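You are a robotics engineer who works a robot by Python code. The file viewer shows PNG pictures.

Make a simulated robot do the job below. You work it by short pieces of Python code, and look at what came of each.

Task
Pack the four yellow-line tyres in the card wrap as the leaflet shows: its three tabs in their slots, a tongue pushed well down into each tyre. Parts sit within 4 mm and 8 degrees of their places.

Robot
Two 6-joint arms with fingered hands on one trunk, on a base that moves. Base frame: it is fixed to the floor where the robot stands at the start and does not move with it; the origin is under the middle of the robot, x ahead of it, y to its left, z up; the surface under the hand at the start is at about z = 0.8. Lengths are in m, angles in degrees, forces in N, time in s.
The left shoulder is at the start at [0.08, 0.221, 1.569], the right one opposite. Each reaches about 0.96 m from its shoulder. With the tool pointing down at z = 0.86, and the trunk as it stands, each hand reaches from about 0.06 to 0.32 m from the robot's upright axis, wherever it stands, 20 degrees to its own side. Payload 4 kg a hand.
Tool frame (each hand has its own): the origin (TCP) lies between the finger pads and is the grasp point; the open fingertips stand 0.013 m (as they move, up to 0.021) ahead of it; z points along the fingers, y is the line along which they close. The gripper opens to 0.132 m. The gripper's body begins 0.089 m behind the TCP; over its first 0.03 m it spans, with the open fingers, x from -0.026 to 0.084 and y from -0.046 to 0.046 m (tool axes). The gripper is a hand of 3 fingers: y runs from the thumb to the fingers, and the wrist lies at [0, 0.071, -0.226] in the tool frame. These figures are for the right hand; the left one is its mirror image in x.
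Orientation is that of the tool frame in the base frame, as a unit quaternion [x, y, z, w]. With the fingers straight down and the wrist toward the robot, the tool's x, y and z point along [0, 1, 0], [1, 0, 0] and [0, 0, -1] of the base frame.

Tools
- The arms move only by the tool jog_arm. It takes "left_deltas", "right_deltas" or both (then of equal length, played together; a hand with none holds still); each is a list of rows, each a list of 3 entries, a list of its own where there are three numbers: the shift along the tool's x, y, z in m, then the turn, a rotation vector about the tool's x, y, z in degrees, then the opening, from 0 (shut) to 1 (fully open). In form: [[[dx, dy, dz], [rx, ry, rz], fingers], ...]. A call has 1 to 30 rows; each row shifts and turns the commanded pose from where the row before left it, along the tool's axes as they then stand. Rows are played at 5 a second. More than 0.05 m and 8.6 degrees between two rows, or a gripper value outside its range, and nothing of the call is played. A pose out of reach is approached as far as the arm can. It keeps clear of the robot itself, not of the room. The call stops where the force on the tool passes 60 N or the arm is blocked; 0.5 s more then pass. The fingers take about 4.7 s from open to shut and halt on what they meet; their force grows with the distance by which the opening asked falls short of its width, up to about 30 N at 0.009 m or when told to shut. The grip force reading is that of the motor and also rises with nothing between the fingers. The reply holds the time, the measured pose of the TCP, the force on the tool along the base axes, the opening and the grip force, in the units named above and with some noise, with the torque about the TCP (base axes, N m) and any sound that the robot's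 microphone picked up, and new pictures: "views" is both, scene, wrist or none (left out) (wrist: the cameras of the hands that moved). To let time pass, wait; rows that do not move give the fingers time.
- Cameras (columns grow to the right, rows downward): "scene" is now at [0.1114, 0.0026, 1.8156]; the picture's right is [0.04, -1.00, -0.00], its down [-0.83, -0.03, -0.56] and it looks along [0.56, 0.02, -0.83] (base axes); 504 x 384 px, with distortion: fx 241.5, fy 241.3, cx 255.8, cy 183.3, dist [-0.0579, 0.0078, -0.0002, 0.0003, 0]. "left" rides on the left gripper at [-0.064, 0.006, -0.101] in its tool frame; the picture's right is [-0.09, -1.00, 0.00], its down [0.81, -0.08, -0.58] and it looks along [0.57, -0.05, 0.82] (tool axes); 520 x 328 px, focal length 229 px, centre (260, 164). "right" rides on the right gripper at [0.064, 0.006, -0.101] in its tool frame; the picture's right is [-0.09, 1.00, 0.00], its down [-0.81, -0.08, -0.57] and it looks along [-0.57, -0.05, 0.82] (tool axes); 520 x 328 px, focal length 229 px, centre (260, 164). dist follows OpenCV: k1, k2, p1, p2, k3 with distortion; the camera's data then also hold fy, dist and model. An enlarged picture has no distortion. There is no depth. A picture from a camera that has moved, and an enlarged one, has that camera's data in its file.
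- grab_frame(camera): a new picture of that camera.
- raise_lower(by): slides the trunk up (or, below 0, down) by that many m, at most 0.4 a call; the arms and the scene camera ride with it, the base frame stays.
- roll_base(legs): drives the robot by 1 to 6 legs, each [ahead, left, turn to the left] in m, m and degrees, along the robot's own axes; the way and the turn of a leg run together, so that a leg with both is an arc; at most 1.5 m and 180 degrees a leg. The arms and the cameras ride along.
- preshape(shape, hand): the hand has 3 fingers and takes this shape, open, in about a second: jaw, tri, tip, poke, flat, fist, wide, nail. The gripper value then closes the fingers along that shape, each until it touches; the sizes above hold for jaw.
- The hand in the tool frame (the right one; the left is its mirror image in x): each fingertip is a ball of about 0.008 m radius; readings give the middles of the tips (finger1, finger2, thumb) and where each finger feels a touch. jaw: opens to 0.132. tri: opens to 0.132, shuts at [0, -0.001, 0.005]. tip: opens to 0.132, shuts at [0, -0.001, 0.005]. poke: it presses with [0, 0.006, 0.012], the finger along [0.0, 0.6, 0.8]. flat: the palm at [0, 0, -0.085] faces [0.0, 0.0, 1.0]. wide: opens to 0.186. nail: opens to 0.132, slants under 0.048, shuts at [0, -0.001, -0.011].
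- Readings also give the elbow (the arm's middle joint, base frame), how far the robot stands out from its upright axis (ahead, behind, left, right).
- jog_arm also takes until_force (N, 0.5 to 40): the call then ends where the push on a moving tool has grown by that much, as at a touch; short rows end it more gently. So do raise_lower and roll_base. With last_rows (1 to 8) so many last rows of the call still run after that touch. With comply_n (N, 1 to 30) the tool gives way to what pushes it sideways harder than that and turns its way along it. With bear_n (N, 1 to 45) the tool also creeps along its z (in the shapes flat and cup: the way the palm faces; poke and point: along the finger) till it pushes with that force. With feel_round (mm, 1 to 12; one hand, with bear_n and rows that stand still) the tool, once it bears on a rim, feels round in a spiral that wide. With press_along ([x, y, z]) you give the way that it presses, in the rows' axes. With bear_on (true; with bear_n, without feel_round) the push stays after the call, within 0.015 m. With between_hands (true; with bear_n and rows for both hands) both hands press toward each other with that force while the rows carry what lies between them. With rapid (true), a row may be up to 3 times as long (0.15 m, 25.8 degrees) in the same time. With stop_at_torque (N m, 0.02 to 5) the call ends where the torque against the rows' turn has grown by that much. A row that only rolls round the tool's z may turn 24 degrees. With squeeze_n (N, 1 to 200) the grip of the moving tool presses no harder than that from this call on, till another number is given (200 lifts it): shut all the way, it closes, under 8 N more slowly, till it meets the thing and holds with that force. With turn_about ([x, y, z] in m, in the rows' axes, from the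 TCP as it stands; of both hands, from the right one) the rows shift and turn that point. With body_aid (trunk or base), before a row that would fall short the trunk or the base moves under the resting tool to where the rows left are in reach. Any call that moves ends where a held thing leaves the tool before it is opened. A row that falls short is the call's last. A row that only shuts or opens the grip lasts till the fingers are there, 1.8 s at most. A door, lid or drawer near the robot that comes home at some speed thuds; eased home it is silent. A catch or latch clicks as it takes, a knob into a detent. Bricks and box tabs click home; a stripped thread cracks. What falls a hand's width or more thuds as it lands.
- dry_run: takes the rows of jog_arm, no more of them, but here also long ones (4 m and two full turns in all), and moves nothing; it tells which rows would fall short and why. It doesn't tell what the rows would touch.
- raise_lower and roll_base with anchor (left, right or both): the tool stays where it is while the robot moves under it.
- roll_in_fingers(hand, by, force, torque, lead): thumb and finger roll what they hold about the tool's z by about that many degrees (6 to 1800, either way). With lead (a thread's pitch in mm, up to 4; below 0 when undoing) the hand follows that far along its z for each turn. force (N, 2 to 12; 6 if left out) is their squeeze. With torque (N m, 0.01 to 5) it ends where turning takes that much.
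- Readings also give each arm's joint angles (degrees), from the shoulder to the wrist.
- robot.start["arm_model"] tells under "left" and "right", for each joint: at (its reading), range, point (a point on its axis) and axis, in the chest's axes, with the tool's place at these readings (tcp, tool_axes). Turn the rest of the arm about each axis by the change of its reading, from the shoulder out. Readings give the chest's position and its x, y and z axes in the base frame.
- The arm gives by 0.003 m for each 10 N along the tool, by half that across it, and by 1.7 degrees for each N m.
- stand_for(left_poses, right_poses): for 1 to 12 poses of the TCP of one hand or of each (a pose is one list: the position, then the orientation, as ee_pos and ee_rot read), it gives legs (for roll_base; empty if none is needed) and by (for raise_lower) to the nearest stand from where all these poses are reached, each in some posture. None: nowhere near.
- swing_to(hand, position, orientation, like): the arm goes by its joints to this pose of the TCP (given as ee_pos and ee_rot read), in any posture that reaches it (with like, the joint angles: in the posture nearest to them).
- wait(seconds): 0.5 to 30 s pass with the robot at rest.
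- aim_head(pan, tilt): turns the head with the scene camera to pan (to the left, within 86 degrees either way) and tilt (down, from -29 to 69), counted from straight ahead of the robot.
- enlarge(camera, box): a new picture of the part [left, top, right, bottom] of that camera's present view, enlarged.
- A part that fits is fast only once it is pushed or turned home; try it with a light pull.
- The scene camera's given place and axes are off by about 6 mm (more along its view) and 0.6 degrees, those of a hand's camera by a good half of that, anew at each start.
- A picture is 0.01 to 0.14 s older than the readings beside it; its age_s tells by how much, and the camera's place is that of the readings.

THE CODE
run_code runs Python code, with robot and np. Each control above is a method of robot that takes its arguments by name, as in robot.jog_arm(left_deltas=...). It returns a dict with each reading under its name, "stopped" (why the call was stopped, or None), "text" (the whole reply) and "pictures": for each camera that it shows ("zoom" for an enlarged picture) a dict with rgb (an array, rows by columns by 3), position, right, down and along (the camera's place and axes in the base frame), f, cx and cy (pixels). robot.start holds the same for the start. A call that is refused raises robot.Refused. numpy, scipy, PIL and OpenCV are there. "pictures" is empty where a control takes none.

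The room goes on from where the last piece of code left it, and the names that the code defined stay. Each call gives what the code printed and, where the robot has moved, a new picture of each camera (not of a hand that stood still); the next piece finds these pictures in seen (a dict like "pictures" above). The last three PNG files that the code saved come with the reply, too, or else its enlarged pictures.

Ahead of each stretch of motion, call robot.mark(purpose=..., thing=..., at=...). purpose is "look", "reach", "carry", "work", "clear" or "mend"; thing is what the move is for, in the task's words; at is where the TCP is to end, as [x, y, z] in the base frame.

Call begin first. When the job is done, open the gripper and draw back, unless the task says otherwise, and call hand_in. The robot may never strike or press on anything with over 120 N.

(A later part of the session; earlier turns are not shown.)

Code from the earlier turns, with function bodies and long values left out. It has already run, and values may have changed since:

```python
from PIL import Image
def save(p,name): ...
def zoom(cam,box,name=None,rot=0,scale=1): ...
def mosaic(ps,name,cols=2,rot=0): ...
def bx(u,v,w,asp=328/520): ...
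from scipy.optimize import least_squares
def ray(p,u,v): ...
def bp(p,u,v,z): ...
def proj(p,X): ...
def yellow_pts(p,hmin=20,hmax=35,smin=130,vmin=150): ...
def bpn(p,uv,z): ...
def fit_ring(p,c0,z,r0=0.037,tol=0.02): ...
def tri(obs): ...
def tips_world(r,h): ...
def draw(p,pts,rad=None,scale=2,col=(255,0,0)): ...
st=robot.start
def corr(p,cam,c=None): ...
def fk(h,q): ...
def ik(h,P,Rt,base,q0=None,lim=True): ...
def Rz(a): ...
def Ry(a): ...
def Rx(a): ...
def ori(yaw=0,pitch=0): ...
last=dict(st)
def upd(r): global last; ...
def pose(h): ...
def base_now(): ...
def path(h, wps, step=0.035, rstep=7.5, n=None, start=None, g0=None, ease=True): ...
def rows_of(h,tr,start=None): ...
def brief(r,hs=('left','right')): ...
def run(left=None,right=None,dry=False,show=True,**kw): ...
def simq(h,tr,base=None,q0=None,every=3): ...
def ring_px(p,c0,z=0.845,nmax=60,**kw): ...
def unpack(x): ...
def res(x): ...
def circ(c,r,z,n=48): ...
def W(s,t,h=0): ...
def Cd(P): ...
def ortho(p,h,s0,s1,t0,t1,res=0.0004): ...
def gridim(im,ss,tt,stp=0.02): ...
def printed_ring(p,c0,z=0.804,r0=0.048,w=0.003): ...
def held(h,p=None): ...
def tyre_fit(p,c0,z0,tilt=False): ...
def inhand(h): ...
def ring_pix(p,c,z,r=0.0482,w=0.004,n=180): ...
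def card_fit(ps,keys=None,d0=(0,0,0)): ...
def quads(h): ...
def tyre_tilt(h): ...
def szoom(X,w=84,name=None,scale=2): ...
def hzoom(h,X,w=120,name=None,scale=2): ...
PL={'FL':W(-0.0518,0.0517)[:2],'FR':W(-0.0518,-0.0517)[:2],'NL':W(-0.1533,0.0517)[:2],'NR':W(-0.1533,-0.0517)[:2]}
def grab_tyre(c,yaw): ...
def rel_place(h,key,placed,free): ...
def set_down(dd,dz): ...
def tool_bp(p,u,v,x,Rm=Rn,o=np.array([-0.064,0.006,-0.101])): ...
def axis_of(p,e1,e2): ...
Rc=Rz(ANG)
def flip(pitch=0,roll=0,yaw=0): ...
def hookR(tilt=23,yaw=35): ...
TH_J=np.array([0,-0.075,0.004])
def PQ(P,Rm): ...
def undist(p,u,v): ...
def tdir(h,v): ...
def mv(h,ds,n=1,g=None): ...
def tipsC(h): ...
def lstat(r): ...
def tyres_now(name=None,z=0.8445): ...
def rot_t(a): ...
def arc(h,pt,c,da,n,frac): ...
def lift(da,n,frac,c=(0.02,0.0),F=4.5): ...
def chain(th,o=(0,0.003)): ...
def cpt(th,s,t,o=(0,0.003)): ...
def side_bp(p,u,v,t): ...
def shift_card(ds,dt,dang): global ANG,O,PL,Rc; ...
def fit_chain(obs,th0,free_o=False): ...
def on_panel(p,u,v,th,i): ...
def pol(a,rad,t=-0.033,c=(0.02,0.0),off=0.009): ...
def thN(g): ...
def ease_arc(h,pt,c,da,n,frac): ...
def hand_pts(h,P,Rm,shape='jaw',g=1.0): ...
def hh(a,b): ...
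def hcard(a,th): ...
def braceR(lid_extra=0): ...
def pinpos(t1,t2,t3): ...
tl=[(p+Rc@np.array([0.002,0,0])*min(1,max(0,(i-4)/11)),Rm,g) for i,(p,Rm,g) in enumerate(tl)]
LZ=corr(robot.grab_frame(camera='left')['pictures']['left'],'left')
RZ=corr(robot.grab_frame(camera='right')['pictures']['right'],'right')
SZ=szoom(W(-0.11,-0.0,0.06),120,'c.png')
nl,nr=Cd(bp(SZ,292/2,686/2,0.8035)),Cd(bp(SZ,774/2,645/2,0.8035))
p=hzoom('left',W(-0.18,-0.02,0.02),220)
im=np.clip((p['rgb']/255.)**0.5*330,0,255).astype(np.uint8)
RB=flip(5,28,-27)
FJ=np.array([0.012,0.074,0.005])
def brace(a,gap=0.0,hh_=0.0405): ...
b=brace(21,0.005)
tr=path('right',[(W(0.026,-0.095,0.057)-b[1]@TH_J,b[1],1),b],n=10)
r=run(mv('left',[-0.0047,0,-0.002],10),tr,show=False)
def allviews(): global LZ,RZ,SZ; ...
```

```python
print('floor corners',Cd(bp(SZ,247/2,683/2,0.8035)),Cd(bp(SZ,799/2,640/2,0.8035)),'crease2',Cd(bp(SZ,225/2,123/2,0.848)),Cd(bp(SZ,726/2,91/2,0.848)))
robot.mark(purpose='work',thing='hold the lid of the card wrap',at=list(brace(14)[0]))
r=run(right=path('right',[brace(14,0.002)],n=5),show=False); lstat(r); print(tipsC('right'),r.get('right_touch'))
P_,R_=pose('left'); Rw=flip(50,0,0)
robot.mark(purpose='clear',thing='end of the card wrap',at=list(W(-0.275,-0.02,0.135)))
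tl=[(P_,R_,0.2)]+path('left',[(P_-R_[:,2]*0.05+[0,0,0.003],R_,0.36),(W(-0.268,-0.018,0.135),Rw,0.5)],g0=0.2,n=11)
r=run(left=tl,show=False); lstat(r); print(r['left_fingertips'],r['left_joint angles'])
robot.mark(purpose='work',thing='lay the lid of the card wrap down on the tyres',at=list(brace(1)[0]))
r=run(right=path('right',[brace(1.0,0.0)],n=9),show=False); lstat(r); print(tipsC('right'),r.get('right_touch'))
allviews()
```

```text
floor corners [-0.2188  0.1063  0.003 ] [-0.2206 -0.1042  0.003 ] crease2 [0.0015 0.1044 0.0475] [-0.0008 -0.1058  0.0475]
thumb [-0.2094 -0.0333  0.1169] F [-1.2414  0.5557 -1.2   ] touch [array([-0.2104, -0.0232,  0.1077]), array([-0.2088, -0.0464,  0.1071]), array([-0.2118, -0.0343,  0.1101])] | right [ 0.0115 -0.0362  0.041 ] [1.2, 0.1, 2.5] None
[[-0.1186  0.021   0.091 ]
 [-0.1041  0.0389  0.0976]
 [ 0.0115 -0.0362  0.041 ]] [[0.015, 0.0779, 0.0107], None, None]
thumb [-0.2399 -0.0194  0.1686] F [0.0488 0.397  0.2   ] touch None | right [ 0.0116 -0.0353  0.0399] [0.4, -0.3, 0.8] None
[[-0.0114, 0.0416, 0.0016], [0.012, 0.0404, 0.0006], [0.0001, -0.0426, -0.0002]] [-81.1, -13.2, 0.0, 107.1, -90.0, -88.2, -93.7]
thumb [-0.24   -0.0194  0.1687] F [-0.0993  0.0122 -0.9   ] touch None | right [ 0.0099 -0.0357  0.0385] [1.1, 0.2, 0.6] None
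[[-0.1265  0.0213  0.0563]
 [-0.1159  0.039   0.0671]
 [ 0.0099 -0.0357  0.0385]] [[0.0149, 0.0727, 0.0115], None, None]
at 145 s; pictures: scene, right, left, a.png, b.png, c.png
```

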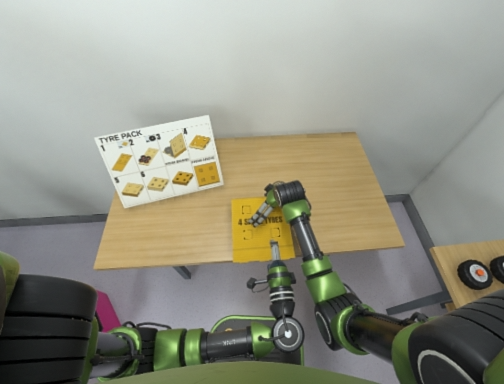

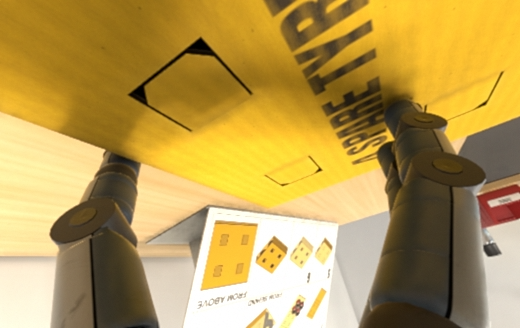

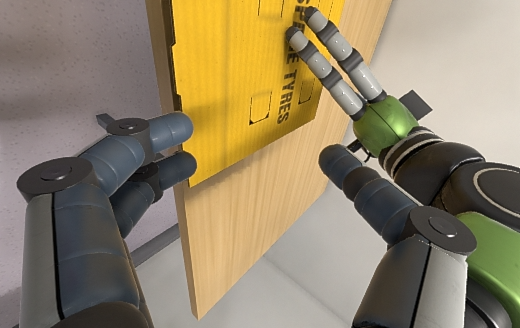

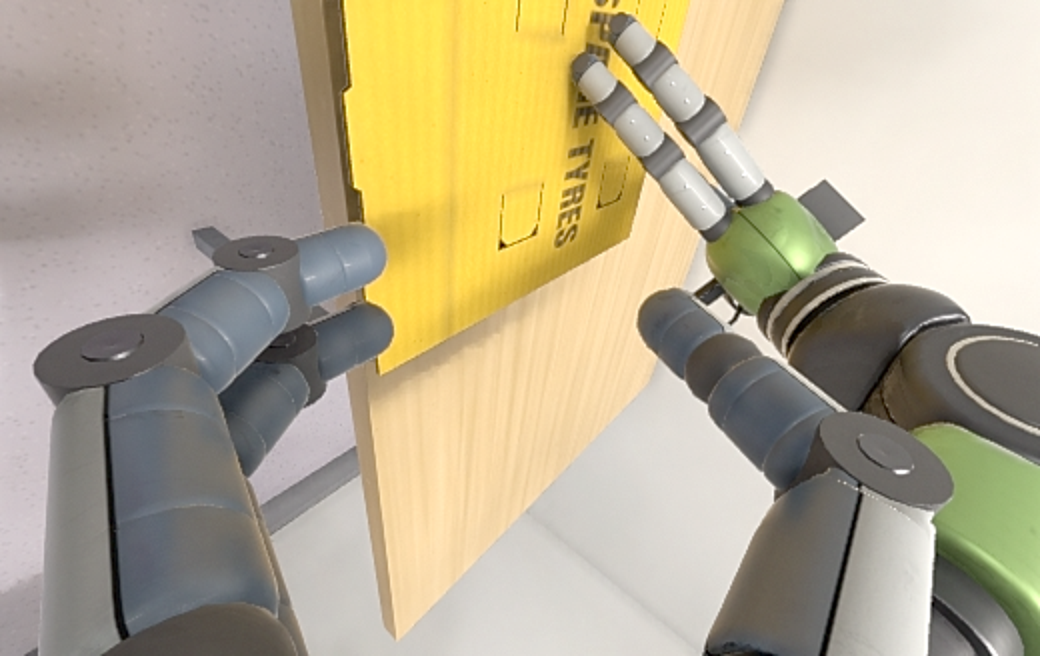

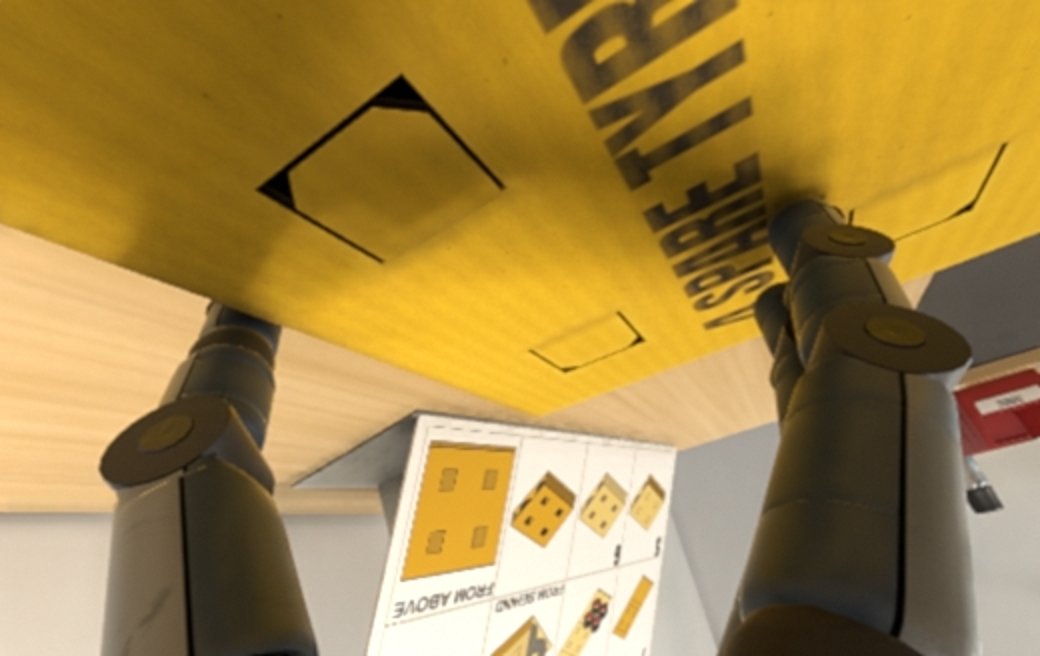

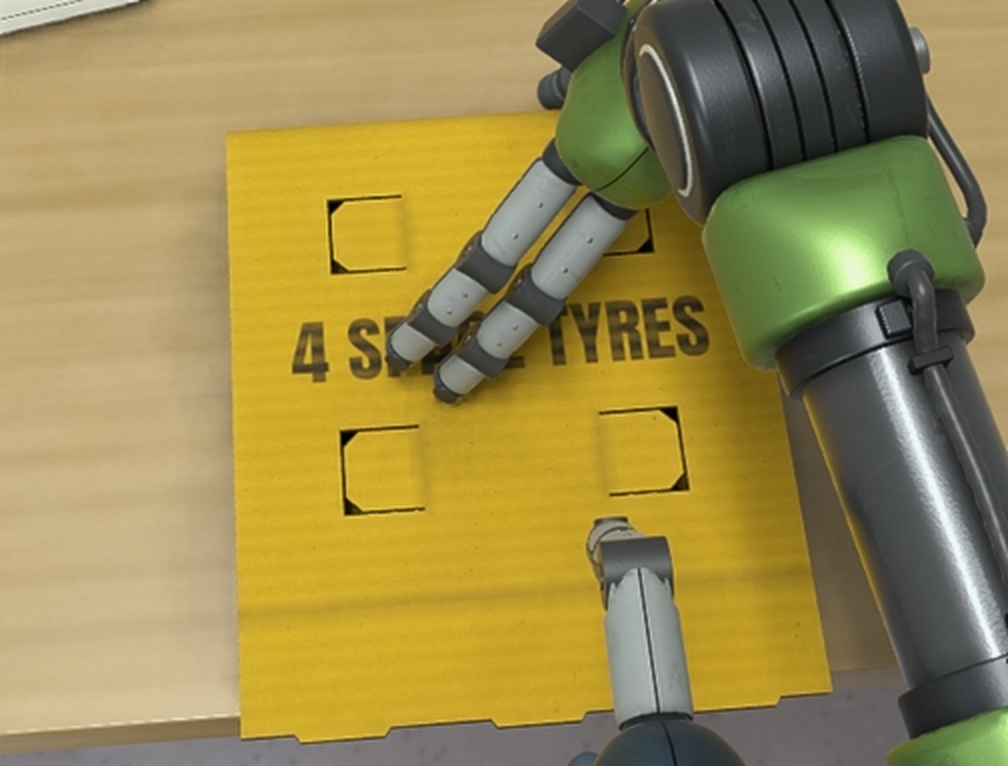

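```python
for n,ob in dict(nr_out_near=[(LZ,499,250),(SZ,690,489)],nr_out_far=[(LZ,538,232),(SZ,678,406)],corner_r=[(LZ,381,374),(SZ,831,691)],tab=[(LZ,361,192),(SZ,584,720)],tab2=[(LZ,351,87),(SZ,492,719)]).items():
    X,e=tri([(p,u/2,v/2) for p,u,v in ob]); print(n,Cd(X),round(e[0],4))
for n,uv in dict(c2l=(227,131),c2m=(555,112),fl=(241,738),fr=(831,691),g3=(328,200),g1=(346,515),g2=(690,489)).items(): print(n,Cd(bp(SZ,uv[0]/2,uv[1]/2,0.8485)))
FL_=np.array([-0.012,0.068,0.005])
def wall_c(phi,L_,lift_,ds=0,t=-0.005):
    a=np.radians(phi); return W(-0.208+ds-L_*np.cos(a)-0.0095*np.sin(a),t,0.0465+lift_-L_*np.sin(a)+0.0095*np.cos(a))
bR=hand_pts('right',*pose('right'))
for pit,rol,yw in ((48,-28,0),(50,-35,0),(55,-30,0),(55,-25,5),(60,-25,0),(60,-15,0)):
    Rm=Rz(yw)@flip(pit,rol,0); out=[]
    for phi,L_ in ((0,.039),(45,.035),(90,.029)):
        P=wall_c(phi,L_,0)-Rm@FL_; a=hand_pts('left',P,Rm,'jaw',0.9); out.append(round(hh(a,bR),3))
    q,e=ik('left',P,Rm,base_now(),last['left_joint angles']); print(pit,rol,yw,out,Cd(P+Rm@[0,-0.069,0.004]),q.round(0),round(e,3))
```

```text
nr_out_near [-0.1749 -0.0645  0.0502] 0.0007
nr_out_far [-0.1406 -0.0642  0.0499] 0.0014
corner_r [-0.255  -0.1038  0.0511] 0.0003
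tab [-0.2587 -0.014   0.0555] 0.0007
tab2 [-0.2539  0.0179  0.049 ] 0.0005
c2l [-0.0021  0.1038  0.048 ]
c2m [-0.0046 -0.0332  0.048 ]
fl [-0.2528  0.1064  0.048 ]
fr [-0.2544 -0.1045  0.048 ]
g3 [-0.0384  0.0637  0.048 ]
g1 [-0.1735  0.0645  0.048 ]
g2 [-0.1744 -0.0653  0.048 ]
48 -28 0 [np.float64(0.044), np.float64(0.025), np.float64(0.003)] [-0.1266  0.0325  0.1136] [-57. -19.   0. 100. -93. -63. -53.] 0.0
50 -35 0 [np.float64(0.05), np.float64(0.031), np.float64(0.012)] [-0.1302  0.0457  0.1109] [-57. -21.   0.  99. -96. -64. -42.] 0.0
55 -30 0 [np.float64(0.061), np.float64(0.042), np.float64(0.02)] [-0.1397  0.041   0.1212] [-61. -18.   0.  96. -99. -72. -45.] 0.0
55 -25 5 [np.float64(0.065), np.float64(0.045), np.float64(0.023)] [-0.1432  0.0384  0.1248] [-64. -15.   0.  94. -97. -79. -53.] 0.0
60 -25 0 [np.float64(0.072), np.float64(0.051), np.float64(0.029)] [-0.1499  0.0345  0.1306] [ -65.  -16.    0.   92. -102.  -79.  -48.] 0.0
60 -15 0 [np.float64(0.064), np.float64(0.05), np.float64(0.025)] [-0.1499  0.0142  0.1357] [ -66.  -13.    0.   91. -103.  -79.  -60.] 0.0
at 145 s; pictures: none, as the robot has not moved
```

```python
shift_card(-0.0025,0.0005,-0.45)
RW=flip(55,-22,0)
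def wall_c(phi,L_,lift_,ds=0,t=-0.005):
    a=np.radians(phi); return W(-0.2072+ds-L_*np.cos(a)-0.0095*np.sin(a),t,0.047+lift_-L_*np.sin(a)+0.0095*np.cos(a))
def wp(phi,L_,lift_=0,ds=0): return (wall_c(phi,L_,lift_,ds)-RW@FL_,RW,0.9)
robot.mark(purpose='reach',thing='front wall of the card wrap',at=list(wp(0,0.037)[0]))
tl=path('left',[(wall_c(0,0.05,0.03)-RW@FL_,RW,0.9),wp(0,0.037,0.006)],n=12)
q=run(left=tl+[wp(45,.035),wp(90,.029)],dry=True); assert 'every row is in reach' in q['text']
r=run(left=tl,show=False); lstat(r); print(tipsC('left'),r['left_fingertips'])
FL_=np.array([-0.012,np.mean([t[1] for t in r['left_fingertips'][:2]]),np.mean([t[2] for t in r['left_fingertips'][:2]])])
def both(r):
    for h in('left','right'):
        P,Rm=pose(h); t=r.get(h+'_touch'); print(h,'tips',tipsC(h).round(4).tolist(),'F',np.array(r.get(h+'_mean force',r[h+'_contact_force']))@Rc,'touch',None if not t else [None if a is None else Cd(P+Rm@np.array(a)).round(4).tolist() for a in t])
    print(r['stopped'],{k:v for k,v in r.items() if k not in st and not k.startswith(('left','right'))})
robot.mark(purpose='work',thing='fold the front wall of the card wrap down',at=list(wp(90,0.029)[0]))
tl=[wp(a,0.037-0.002*a/35) for a in np.linspace(0,35,8)]
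r=run(left=tl+[tl[-1]]*2,show=False); both(r)
allviews()
```

```text
14 rows: every row is in reach
left fingertips at the last pose, as now bent (base frame): [[0.595, -0.011, 0.84], [0.597, -0.033, 0.849], [0.64, 0.008, 0.908]]
thumb [-0.1666  0.0246  0.1698] F [-0.1679 -0.5846  0.1   ] touch None | right [ 0.0128 -0.0351  0.0385] [0.1, 0.5, 1.1] None
[[-0.2441 -0.005   0.0614]
 [-0.2452 -0.0269  0.0712]
 [-0.1666  0.0246  0.1698]] [[-0.0121, 0.0678, 0.0058], [0.0118, 0.0676, 0.0043], [0.0003, -0.0681, 0.0045]]
left tips [[-0.2407, -0.004, 0.0362], [-0.2427, -0.0265, 0.0454], [-0.1643, 0.0269, 0.1431]] F [-1.2836  0.4798  6.33  ] touch [[-0.2382, -0.0041, 0.027], None, None]
right tips [[-0.124, 0.0207, 0.0557], [-0.1136, 0.0388, 0.0668], [0.0127, -0.0351, 0.0384]] F [-0.2273 -0.2255  0.51  ] touch None
None {}
at 150 s; pictures: scene, left, a.png, b.png, c.png
```

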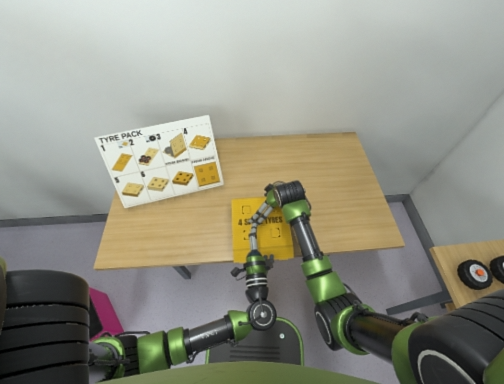

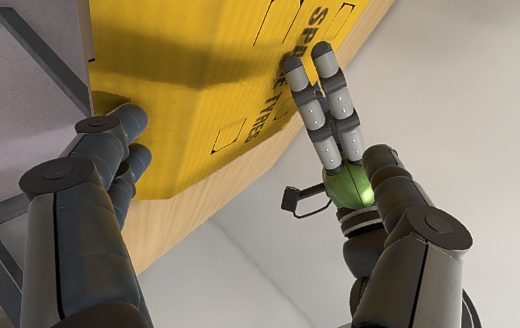

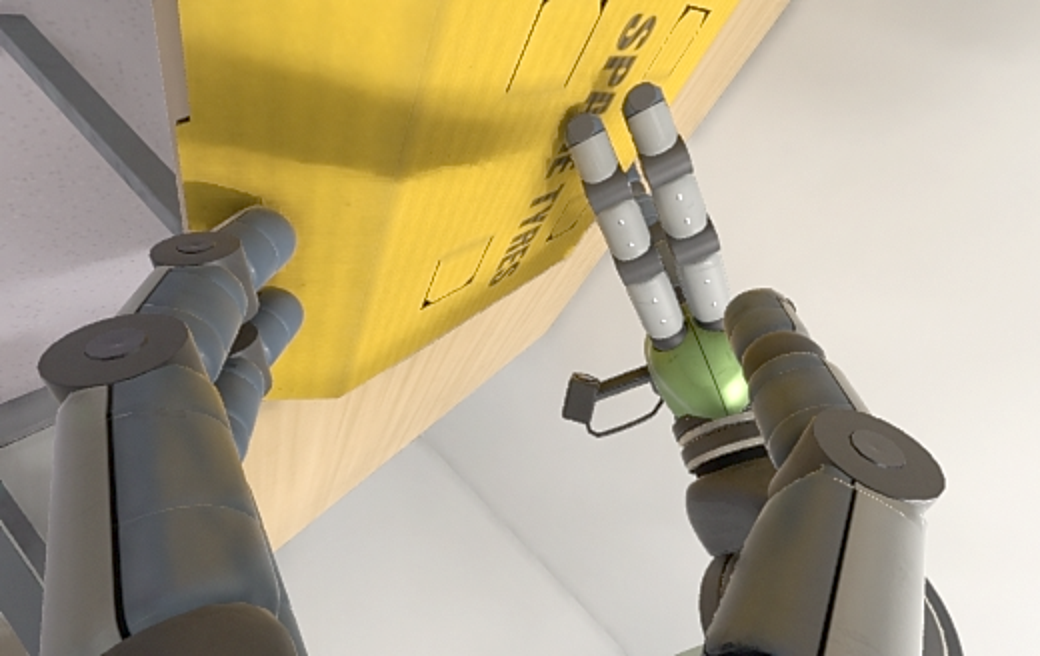

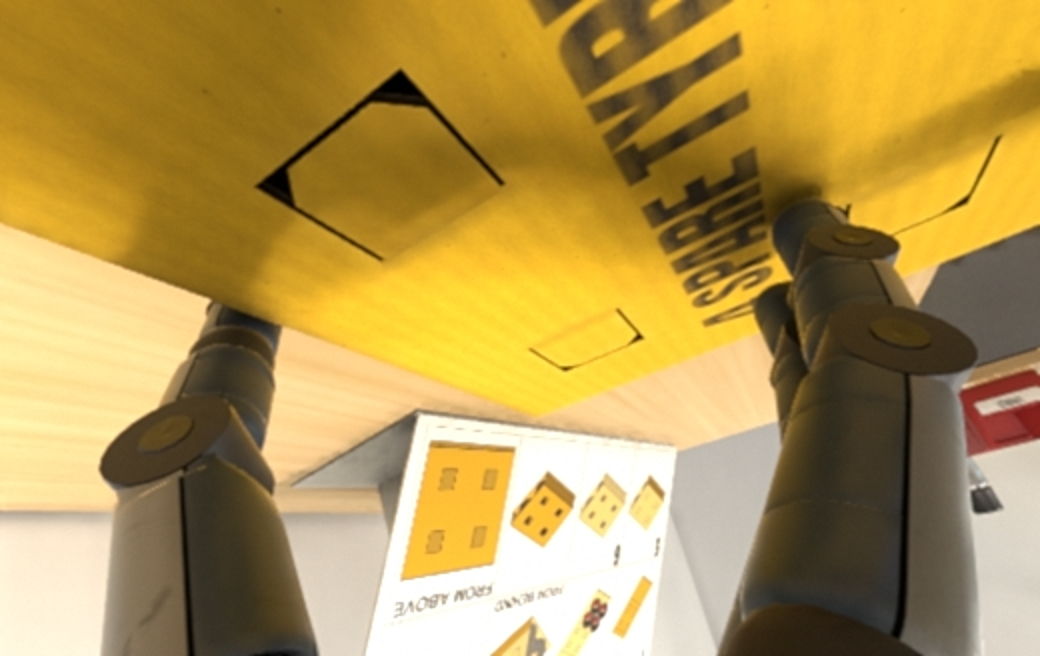

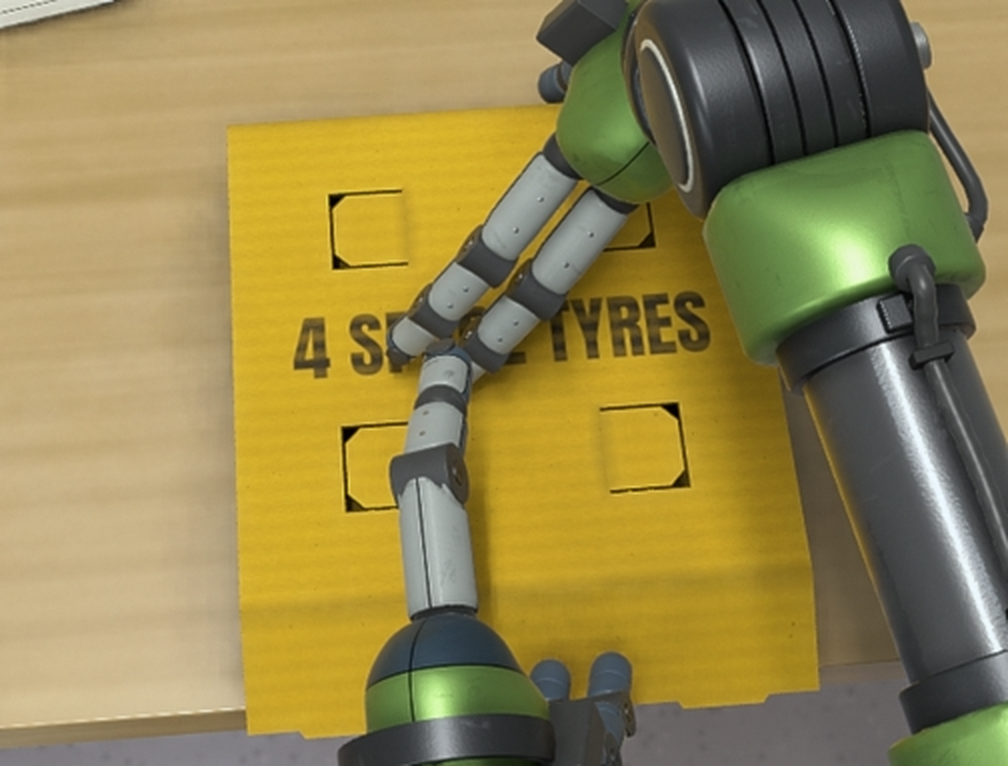

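```python
print('hinge3 / edge',side_bp(LZ,340/2,398/2,-0.1055), 'back',Cd(bp(SZ,229/2,126/2,0.8485)),Cd(bp(SZ,555/2,106/2,0.8485)))
r=run(right=mv('right',[-0.001,0,0.004],2)+mv('right',[-0.003,0,0.004],1)+mv('right',[-0.0048,0,0.004],1),until_force=2,show=False); both(r)
tl=[wp(a,L_) for a,L_ in zip(np.linspace(40,62,6),np.linspace(0.035,0.033,6))]
def cmd_rows(h,tr,start): return rows_of(h,tr,start=start[:2])
prev=wp(35,0.035)
r=upd(robot.jog_arm(left_deltas=cmd_rows('left',tl+[tl[-1]]*2,prev))); prev=tl[-1]; both(r)
allviews()
```

```text
hinge3 / edge [-0.2077 -0.1055  0.0474] back [-0.0012  0.1038  0.048 ] [-0.002  -0.0322  0.048 ]
left tips [[-0.243, -0.0058, 0.0339], [-0.2406, -0.027, 0.0445], [-0.1626, 0.0265, 0.1425]] F [-1.4823 -0.6348  3.8   ] touch [[-0.2399, -0.0046, 0.0249], None, None]
right tips [[-0.1289, 0.0216, 0.0611], [-0.1185, 0.0397, 0.0721], [0.0099, -0.0346, 0.0438]] F [ 2.0212  0.0695 -0.3   ] touch [None, None, [-0.0005, -0.0364, 0.0457]]
None {}
left tips [[-0.2327, -0.0057, 0.0246], [-0.2325, -0.0281, 0.034], [-0.1539, 0.0256, 0.1313]] F [-3.0314 -1.1511  3.47  ] touch [[-0.2296, -0.0053, 0.0142], None, None]
right tips [[-0.1287, 0.0214, 0.061], [-0.1183, 0.0395, 0.072], [0.0083, -0.0332, 0.0444]] F [ 2.3778 -0.2433 -0.6   ] touch [None, None, [-0.0001, -0.0353, 0.0477]]
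None {}
at 153 s; pictures: scene, right, left, a.png, b.png, c.png
```

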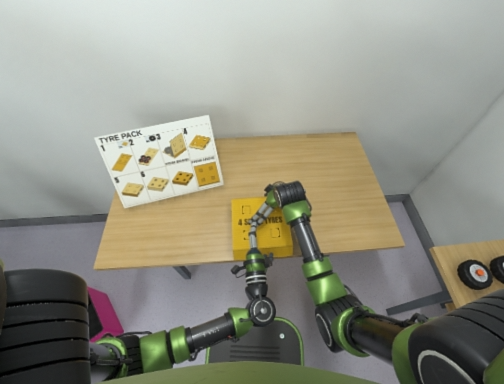

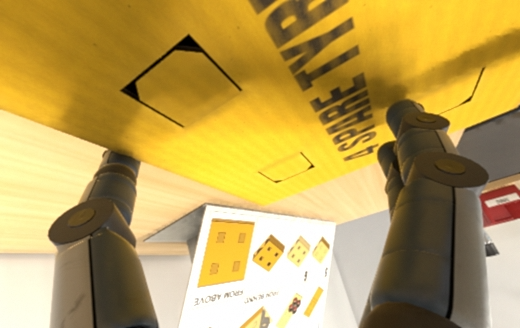

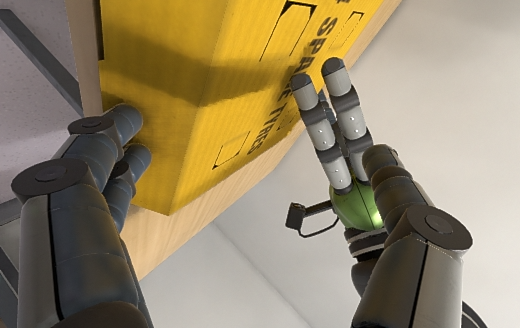

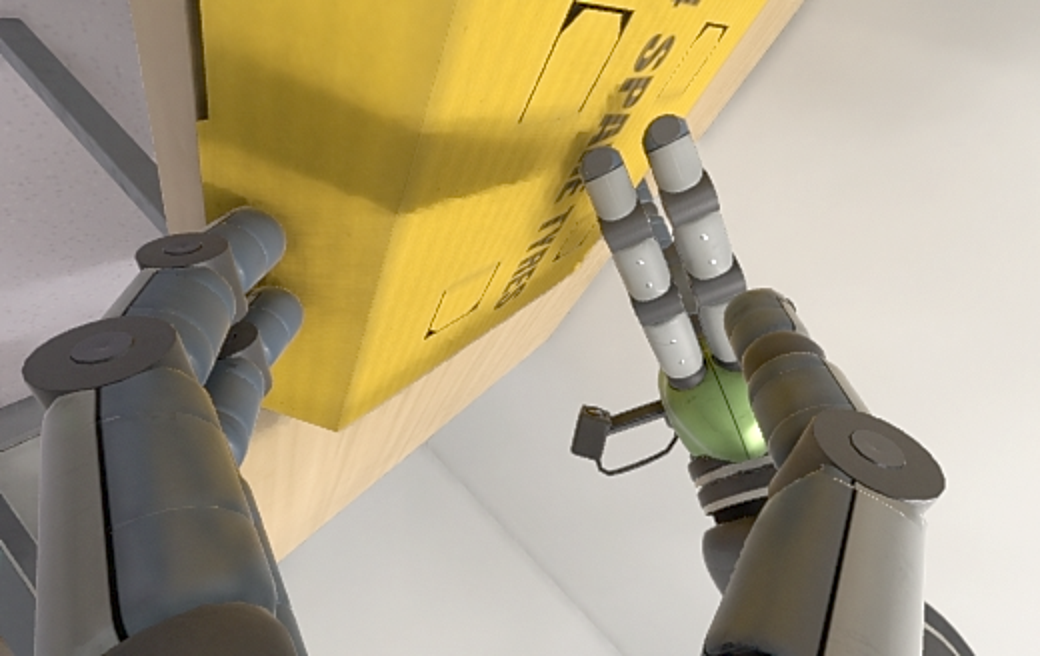

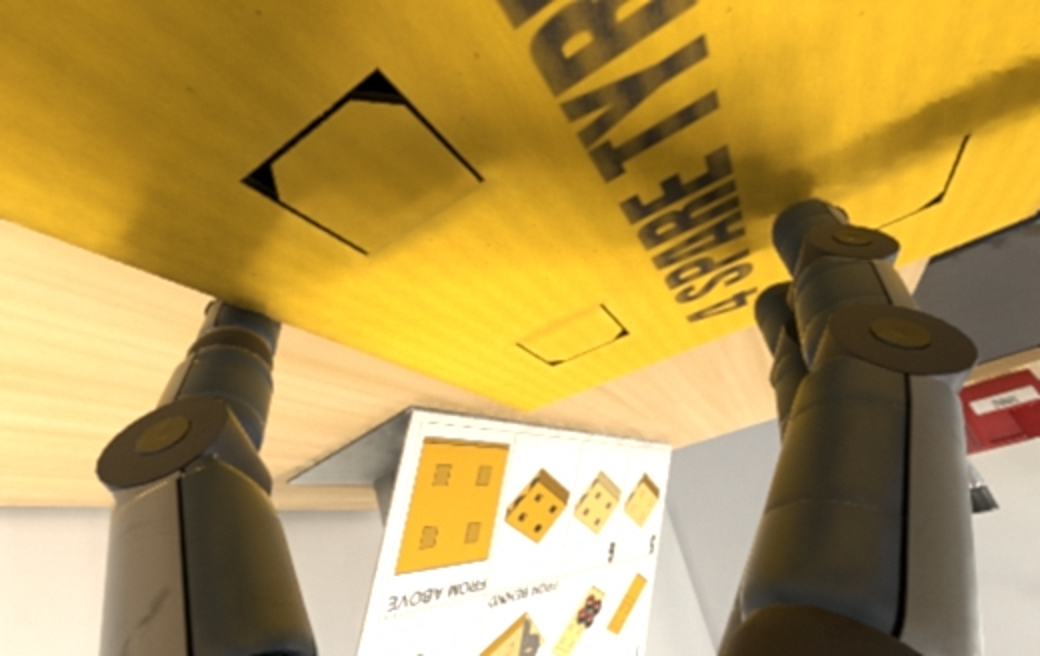

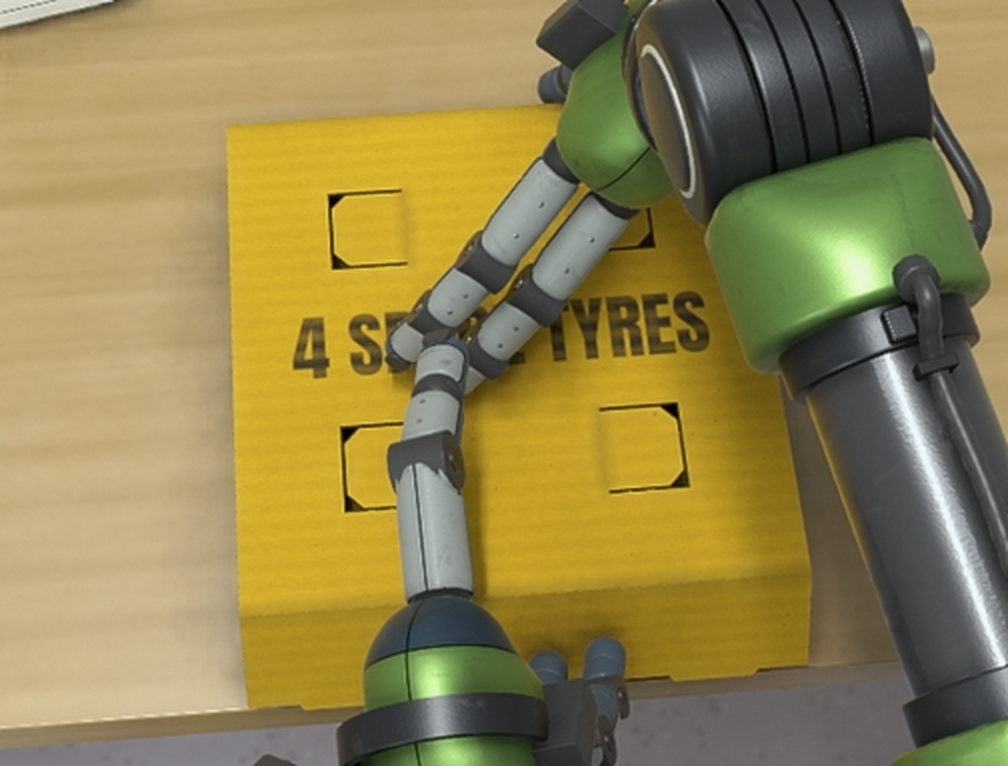

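```python
tl=[wp(66,0.0325,0.001),wp(70,0.032,0.0025),wp(73,0.0315,0.0045),wp(76,0.031,0.006)]
r=upd(robot.jog_arm(left_deltas=cmd_rows('left',tl+[tl[-1]]*2,prev))); prev=tl[-1]; both(r)
allviews()
EZ=hzoom('left',W(-0.218,0.025,0.01),170,'b.png')
```

```text
left tips [[-0.2284, -0.0056, 0.0238], [-0.2268, -0.0267, 0.0344], [-0.148, 0.026, 0.1322]] F [-4.4609  0.4226  0.45  ] touch [[-0.2245, -0.0049, 0.0167], None, None]
right tips [[-0.1282, 0.0216, 0.0613], [-0.1179, 0.0398, 0.0723], [0.0101, -0.0339, 0.0446]] F [ 4.1648 -0.459   0.1   ] touch [None, None, [0.0023, -0.0355, 0.0475]]
None {}
at 154 s; pictures: scene, left, a.png, c.png, b.png
```

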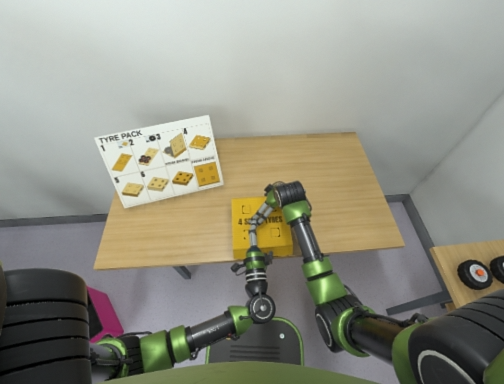

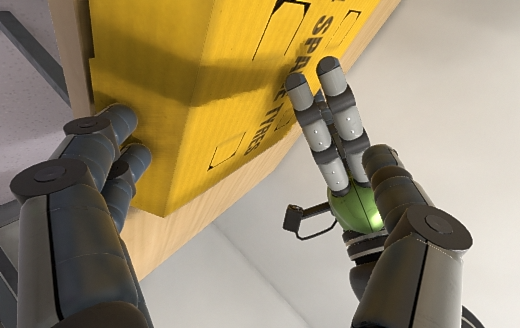

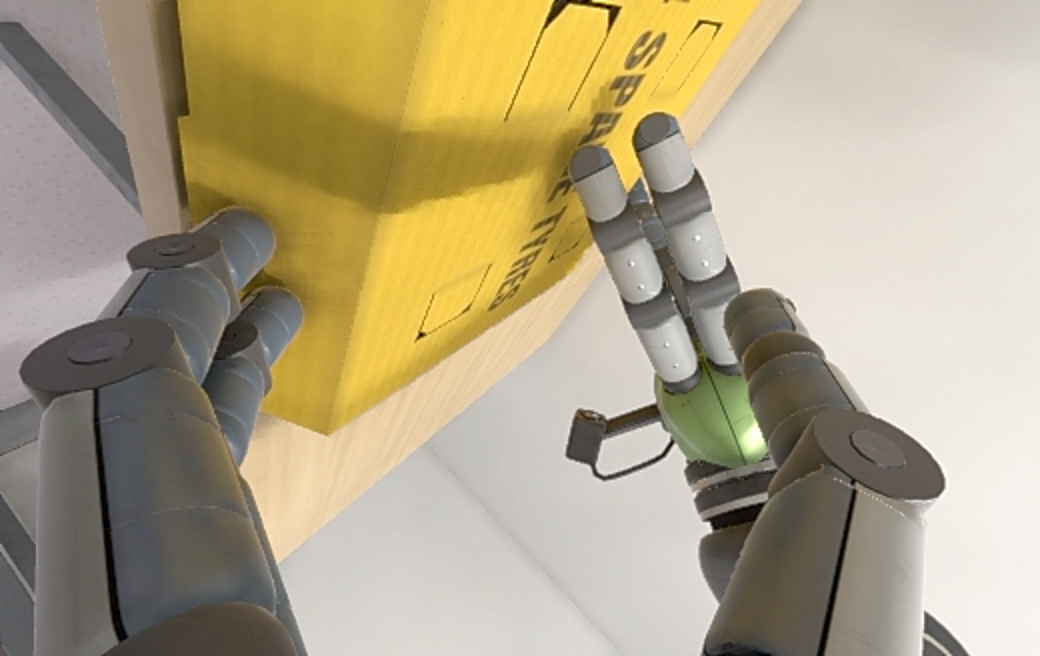

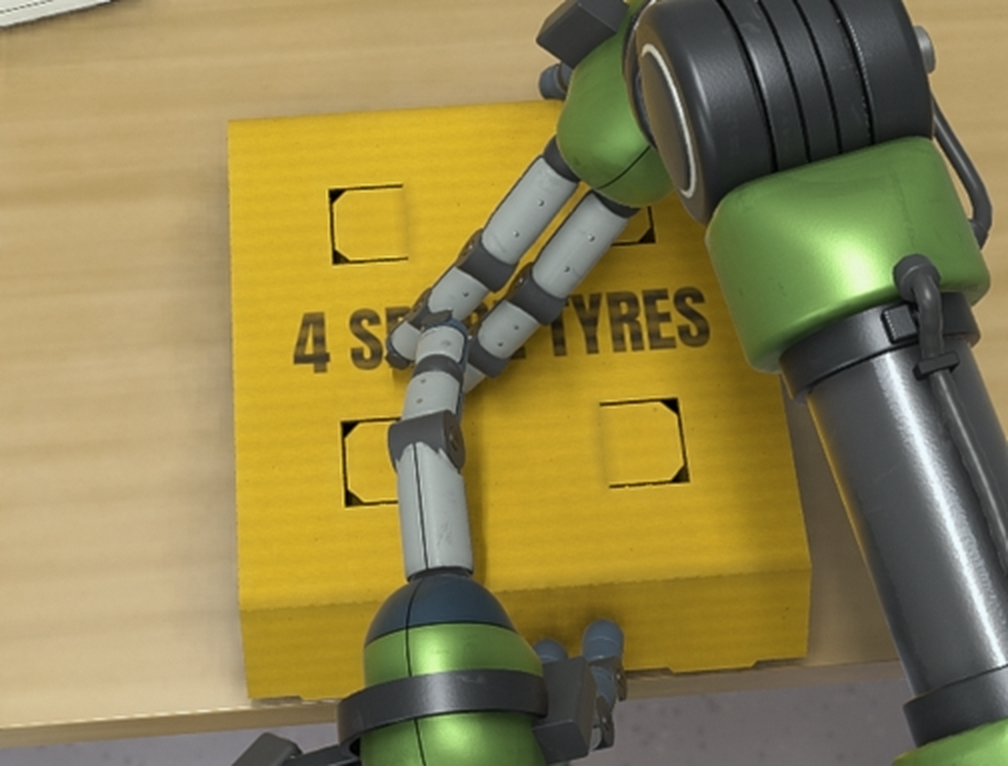

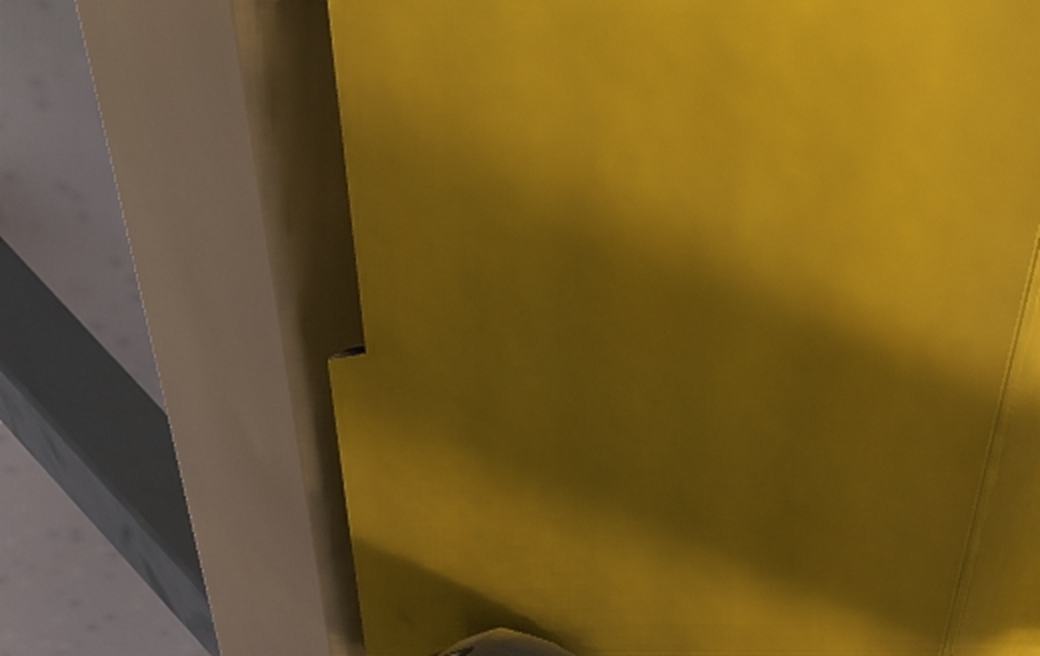

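```python
print('tab tip',side_bp(EZ,328/2,358/2,0.015),'shoulder',side_bp(EZ,366/2,353/2,0.017),'hinge',side_bp(LZ,328/2,435/2,-0.1055),'table edge',Cd(bp(EZ,145/2,330/2,0.8005)))
print('back',Cd(bp(SZ,229/2,121/2,0.8485)),Cd(bp(SZ,555/2,101/2,0.8485)))
def step_left(ds,dh,n=3,hold=2,**kw):
    global prev
    tl=[(prev[0]+Rc@np.array([ds,0,dh])*(i+1)/n,prev[1],0.9) for i in range(n)]
    r=upd(robot.jog_arm(left_deltas=cmd_rows('left',tl+[tl[-1]]*hold,prev),**kw)); prev=tl[-1]; both(r); return r
r=step_left(0.003,0.0025)
allviews()
def edgeview():
    global EZ
    EZ=hzoom('left',W(-0.215,0.025,0.005),150); Image.fromarray(np.clip((EZ['rgb']/255.)**0.6*310,0,255).astype(np.uint8)).resize((1040,656),Image.BICUBIC).save('b.png')
edgeview()
```

```text
tab tip [-0.2277  0.015   0.0023] shoulder [-0.2264  0.017   0.005 ] hinge [-0.206  -0.1055  0.0454] table edge [-0.2377  0.0167  0.    ]
back [0.001  0.1036 0.048 ] [ 0.0002 -0.0325  0.048 ]
left tips [[-0.2241, -0.0036, 0.0265], [-0.2233, -0.0253, 0.0358], [-0.1444, 0.0275, 0.1334]] F [-6.4127  0.6069 -0.34  ] touch [[-0.2187, -0.0041, 0.0204], None, None]
right tips [[-0.1278, 0.0215, 0.0613], [-0.1175, 0.0397, 0.0723], [0.0105, -0.0341, 0.0446]] F [ 6.1752 -1.1835  0.13  ] touch [None, None, [0.0023, -0.0356, 0.0475]]
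None {}
at 156 s; pictures: scene, a.png, c.png, b.png
```

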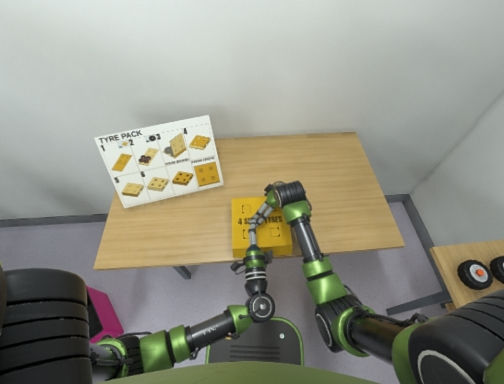

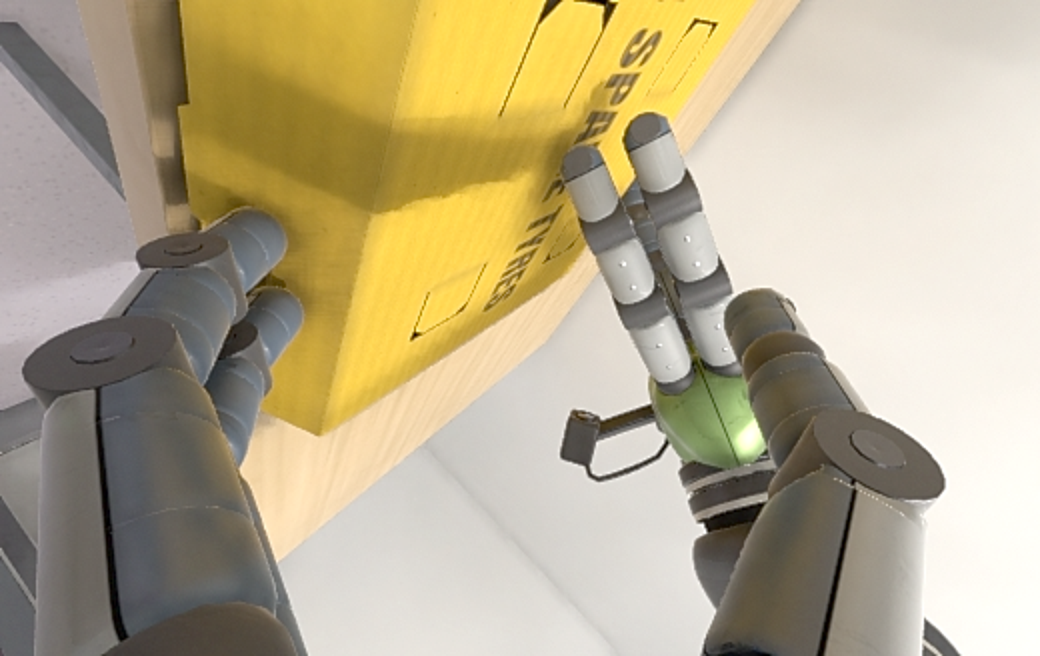

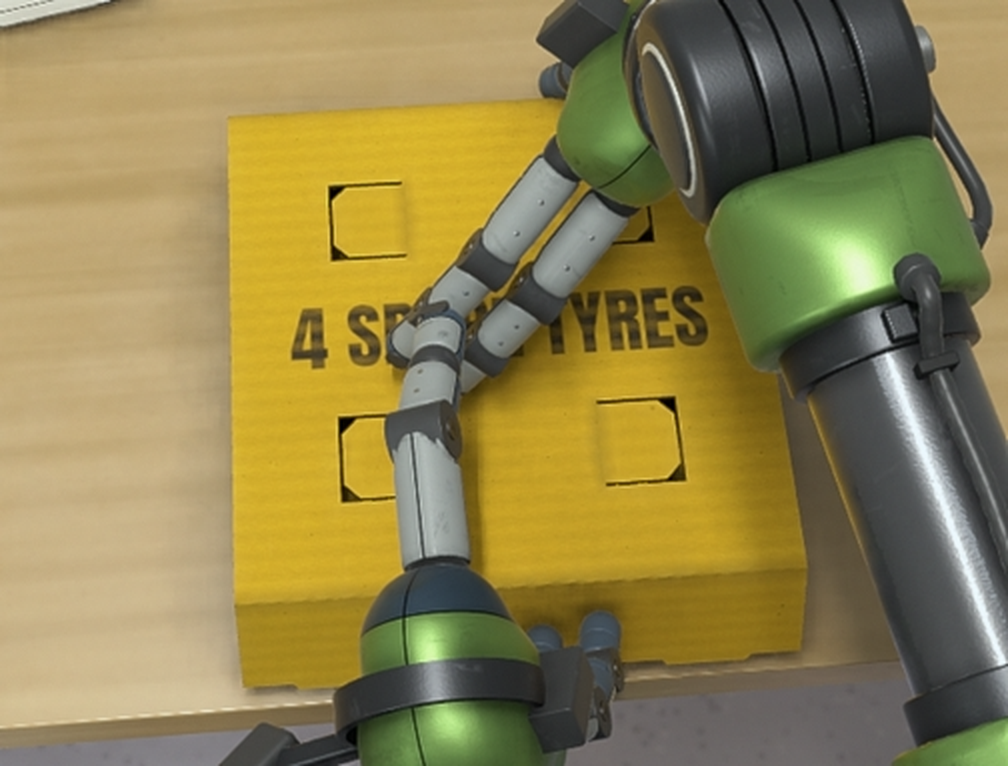

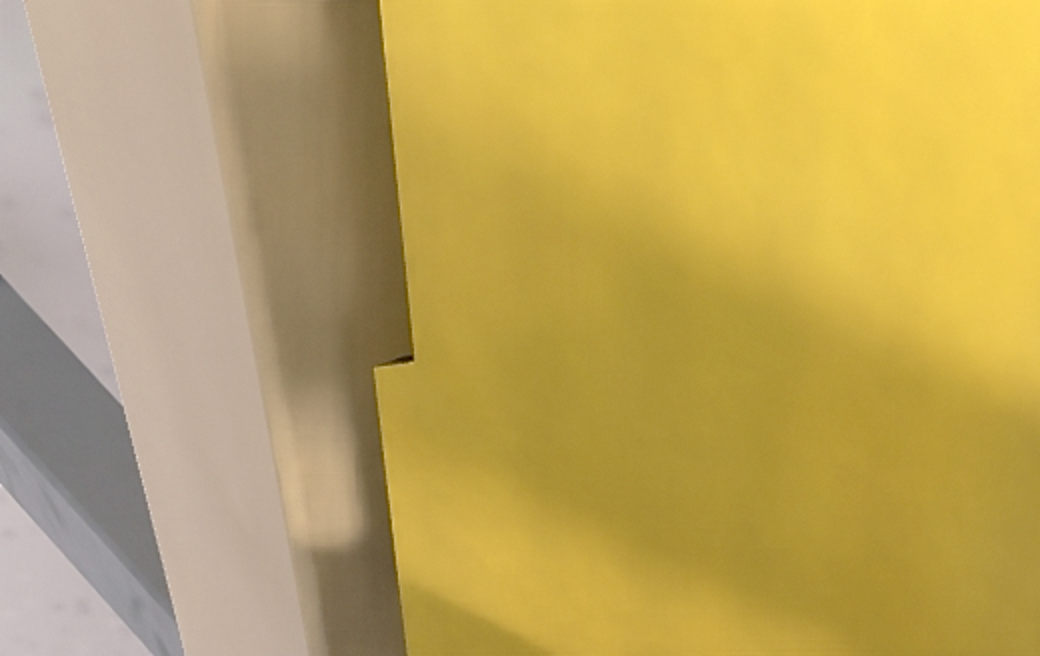

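```python
def lidpt(x,u,t,w=None):
    # x: ds,dt,yaw,beta,phi ; u along the lid from hinge 2, w along the wall from hinge 3 ; outer surface
    b=np.radians(x[3]); d=np.array([-np.cos(b),np.sin(b)]); n=np.array([np.sin(b),np.cos(b)])
    if w is None: q=np.array([-0.0015,0.0465])+u*d+0.0015*n
    else:
        a=np.radians(x[4]); q=np.array([-0.0015,0.0465])+0.2055*d+w*np.array([-np.cos(a),-np.sin(a)])+0.0015*np.array([-np.sin(a),np.cos(a)])
    v=Rz(x[2])@np.array([q[0]+0.1,t,0]); return W(v[0]-0.1+x[0],v[1]+x[1],q[1])
def fit_lid(obs,x0):
    s=least_squares(lambda x:np.concatenate([(proj(p,lidpt(x,*f))[0]-np.array(uv)/2)*np.linalg.norm(lidpt(x,*f)-p['position'])/p['f'] for p,f,uv in obs])*1000,x0,x_scale=[.001,.001,.3,.3,1])
    print('fit',s.x,'rms mm',np.sqrt(np.mean(s.fun**2)).round(2),'tab tip',Cd(lidpt(s.x,0,0,0.0465)),'hinge',Cd(lidpt(s.x,0.2055,0))); return s.x
UN,UF=0.1705,0.0345
xs=fit_lid([(LZ,(UN,-0.0647),(412,340)),(LZ,(UN,0.0345),(500,115)),(LZ,(0.2065,-0.1055),(319,436)),(EZ,(0,0.015,0.0465),(373,367)),(EZ,(0,0.017,0.0436),(414,361)),(SZ,(-0.0015,0.1055),(228,116)),(SZ,(0,0.1055,0.0436),(243,687)),(SZ,(0,-0.1055,0.0436),(802,651)),(SZ,(UN,-0.0647),(685,481)),(SZ,(UN,0.0647),(342,502)),(SZ,(UF,0.0647),(329,185))],[0,0,0,0.5,70])
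print('tab tip',side_bp(EZ,373/2,367/2,0.015+xs[1]),'table edge',Cd(bp(EZ,105/2,330/2,0.8005)))
```

```text
fit [ 0.0026  0.     -0.776   0.139  65.5433] rms mm 0.59 tab tip [-0.225   0.0018  0.0053] hinge [-0.2044  0.0015  0.0485]
tab tip [-0.2235  0.015   0.0024] table edge [-0.2366  0.017   0.    ]
at 156 s; pictures: none, as the robot has not moved
```

```python
tl=[(prev[0]+Rc@np.array(v),prev[1],0.9) for v in([0.0012,0,0],[0.0024,0,0.0005],[0.003,0,0.0018],[0.0035,0,0.003])]
r=upd(robot.jog_arm(left_deltas=cmd_rows('left',tl+[tl[-1]]*2,prev))); prev=tl[-1]; both(r)
allviews(); edgeview()
```

```text
left tips [[-0.2179, -0.0043, 0.0295], [-0.2199, -0.0266, 0.0389], [-0.1404, 0.0258, 0.1363]] F [-7.2421  0.5714 -0.25  ] touch [[-0.2137, -0.0045, 0.0287], None, None]
right tips [[-0.127, 0.0199, 0.0605], [-0.1167, 0.0381, 0.0715], [0.0113, -0.0357, 0.0439]] F [ 7.008  -0.8566 -0.39  ] touch [None, None, [0.0017, -0.0368, 0.0468]]
None {}
at 157 s; pictures: scene, left, a.png, c.png, b.png
```

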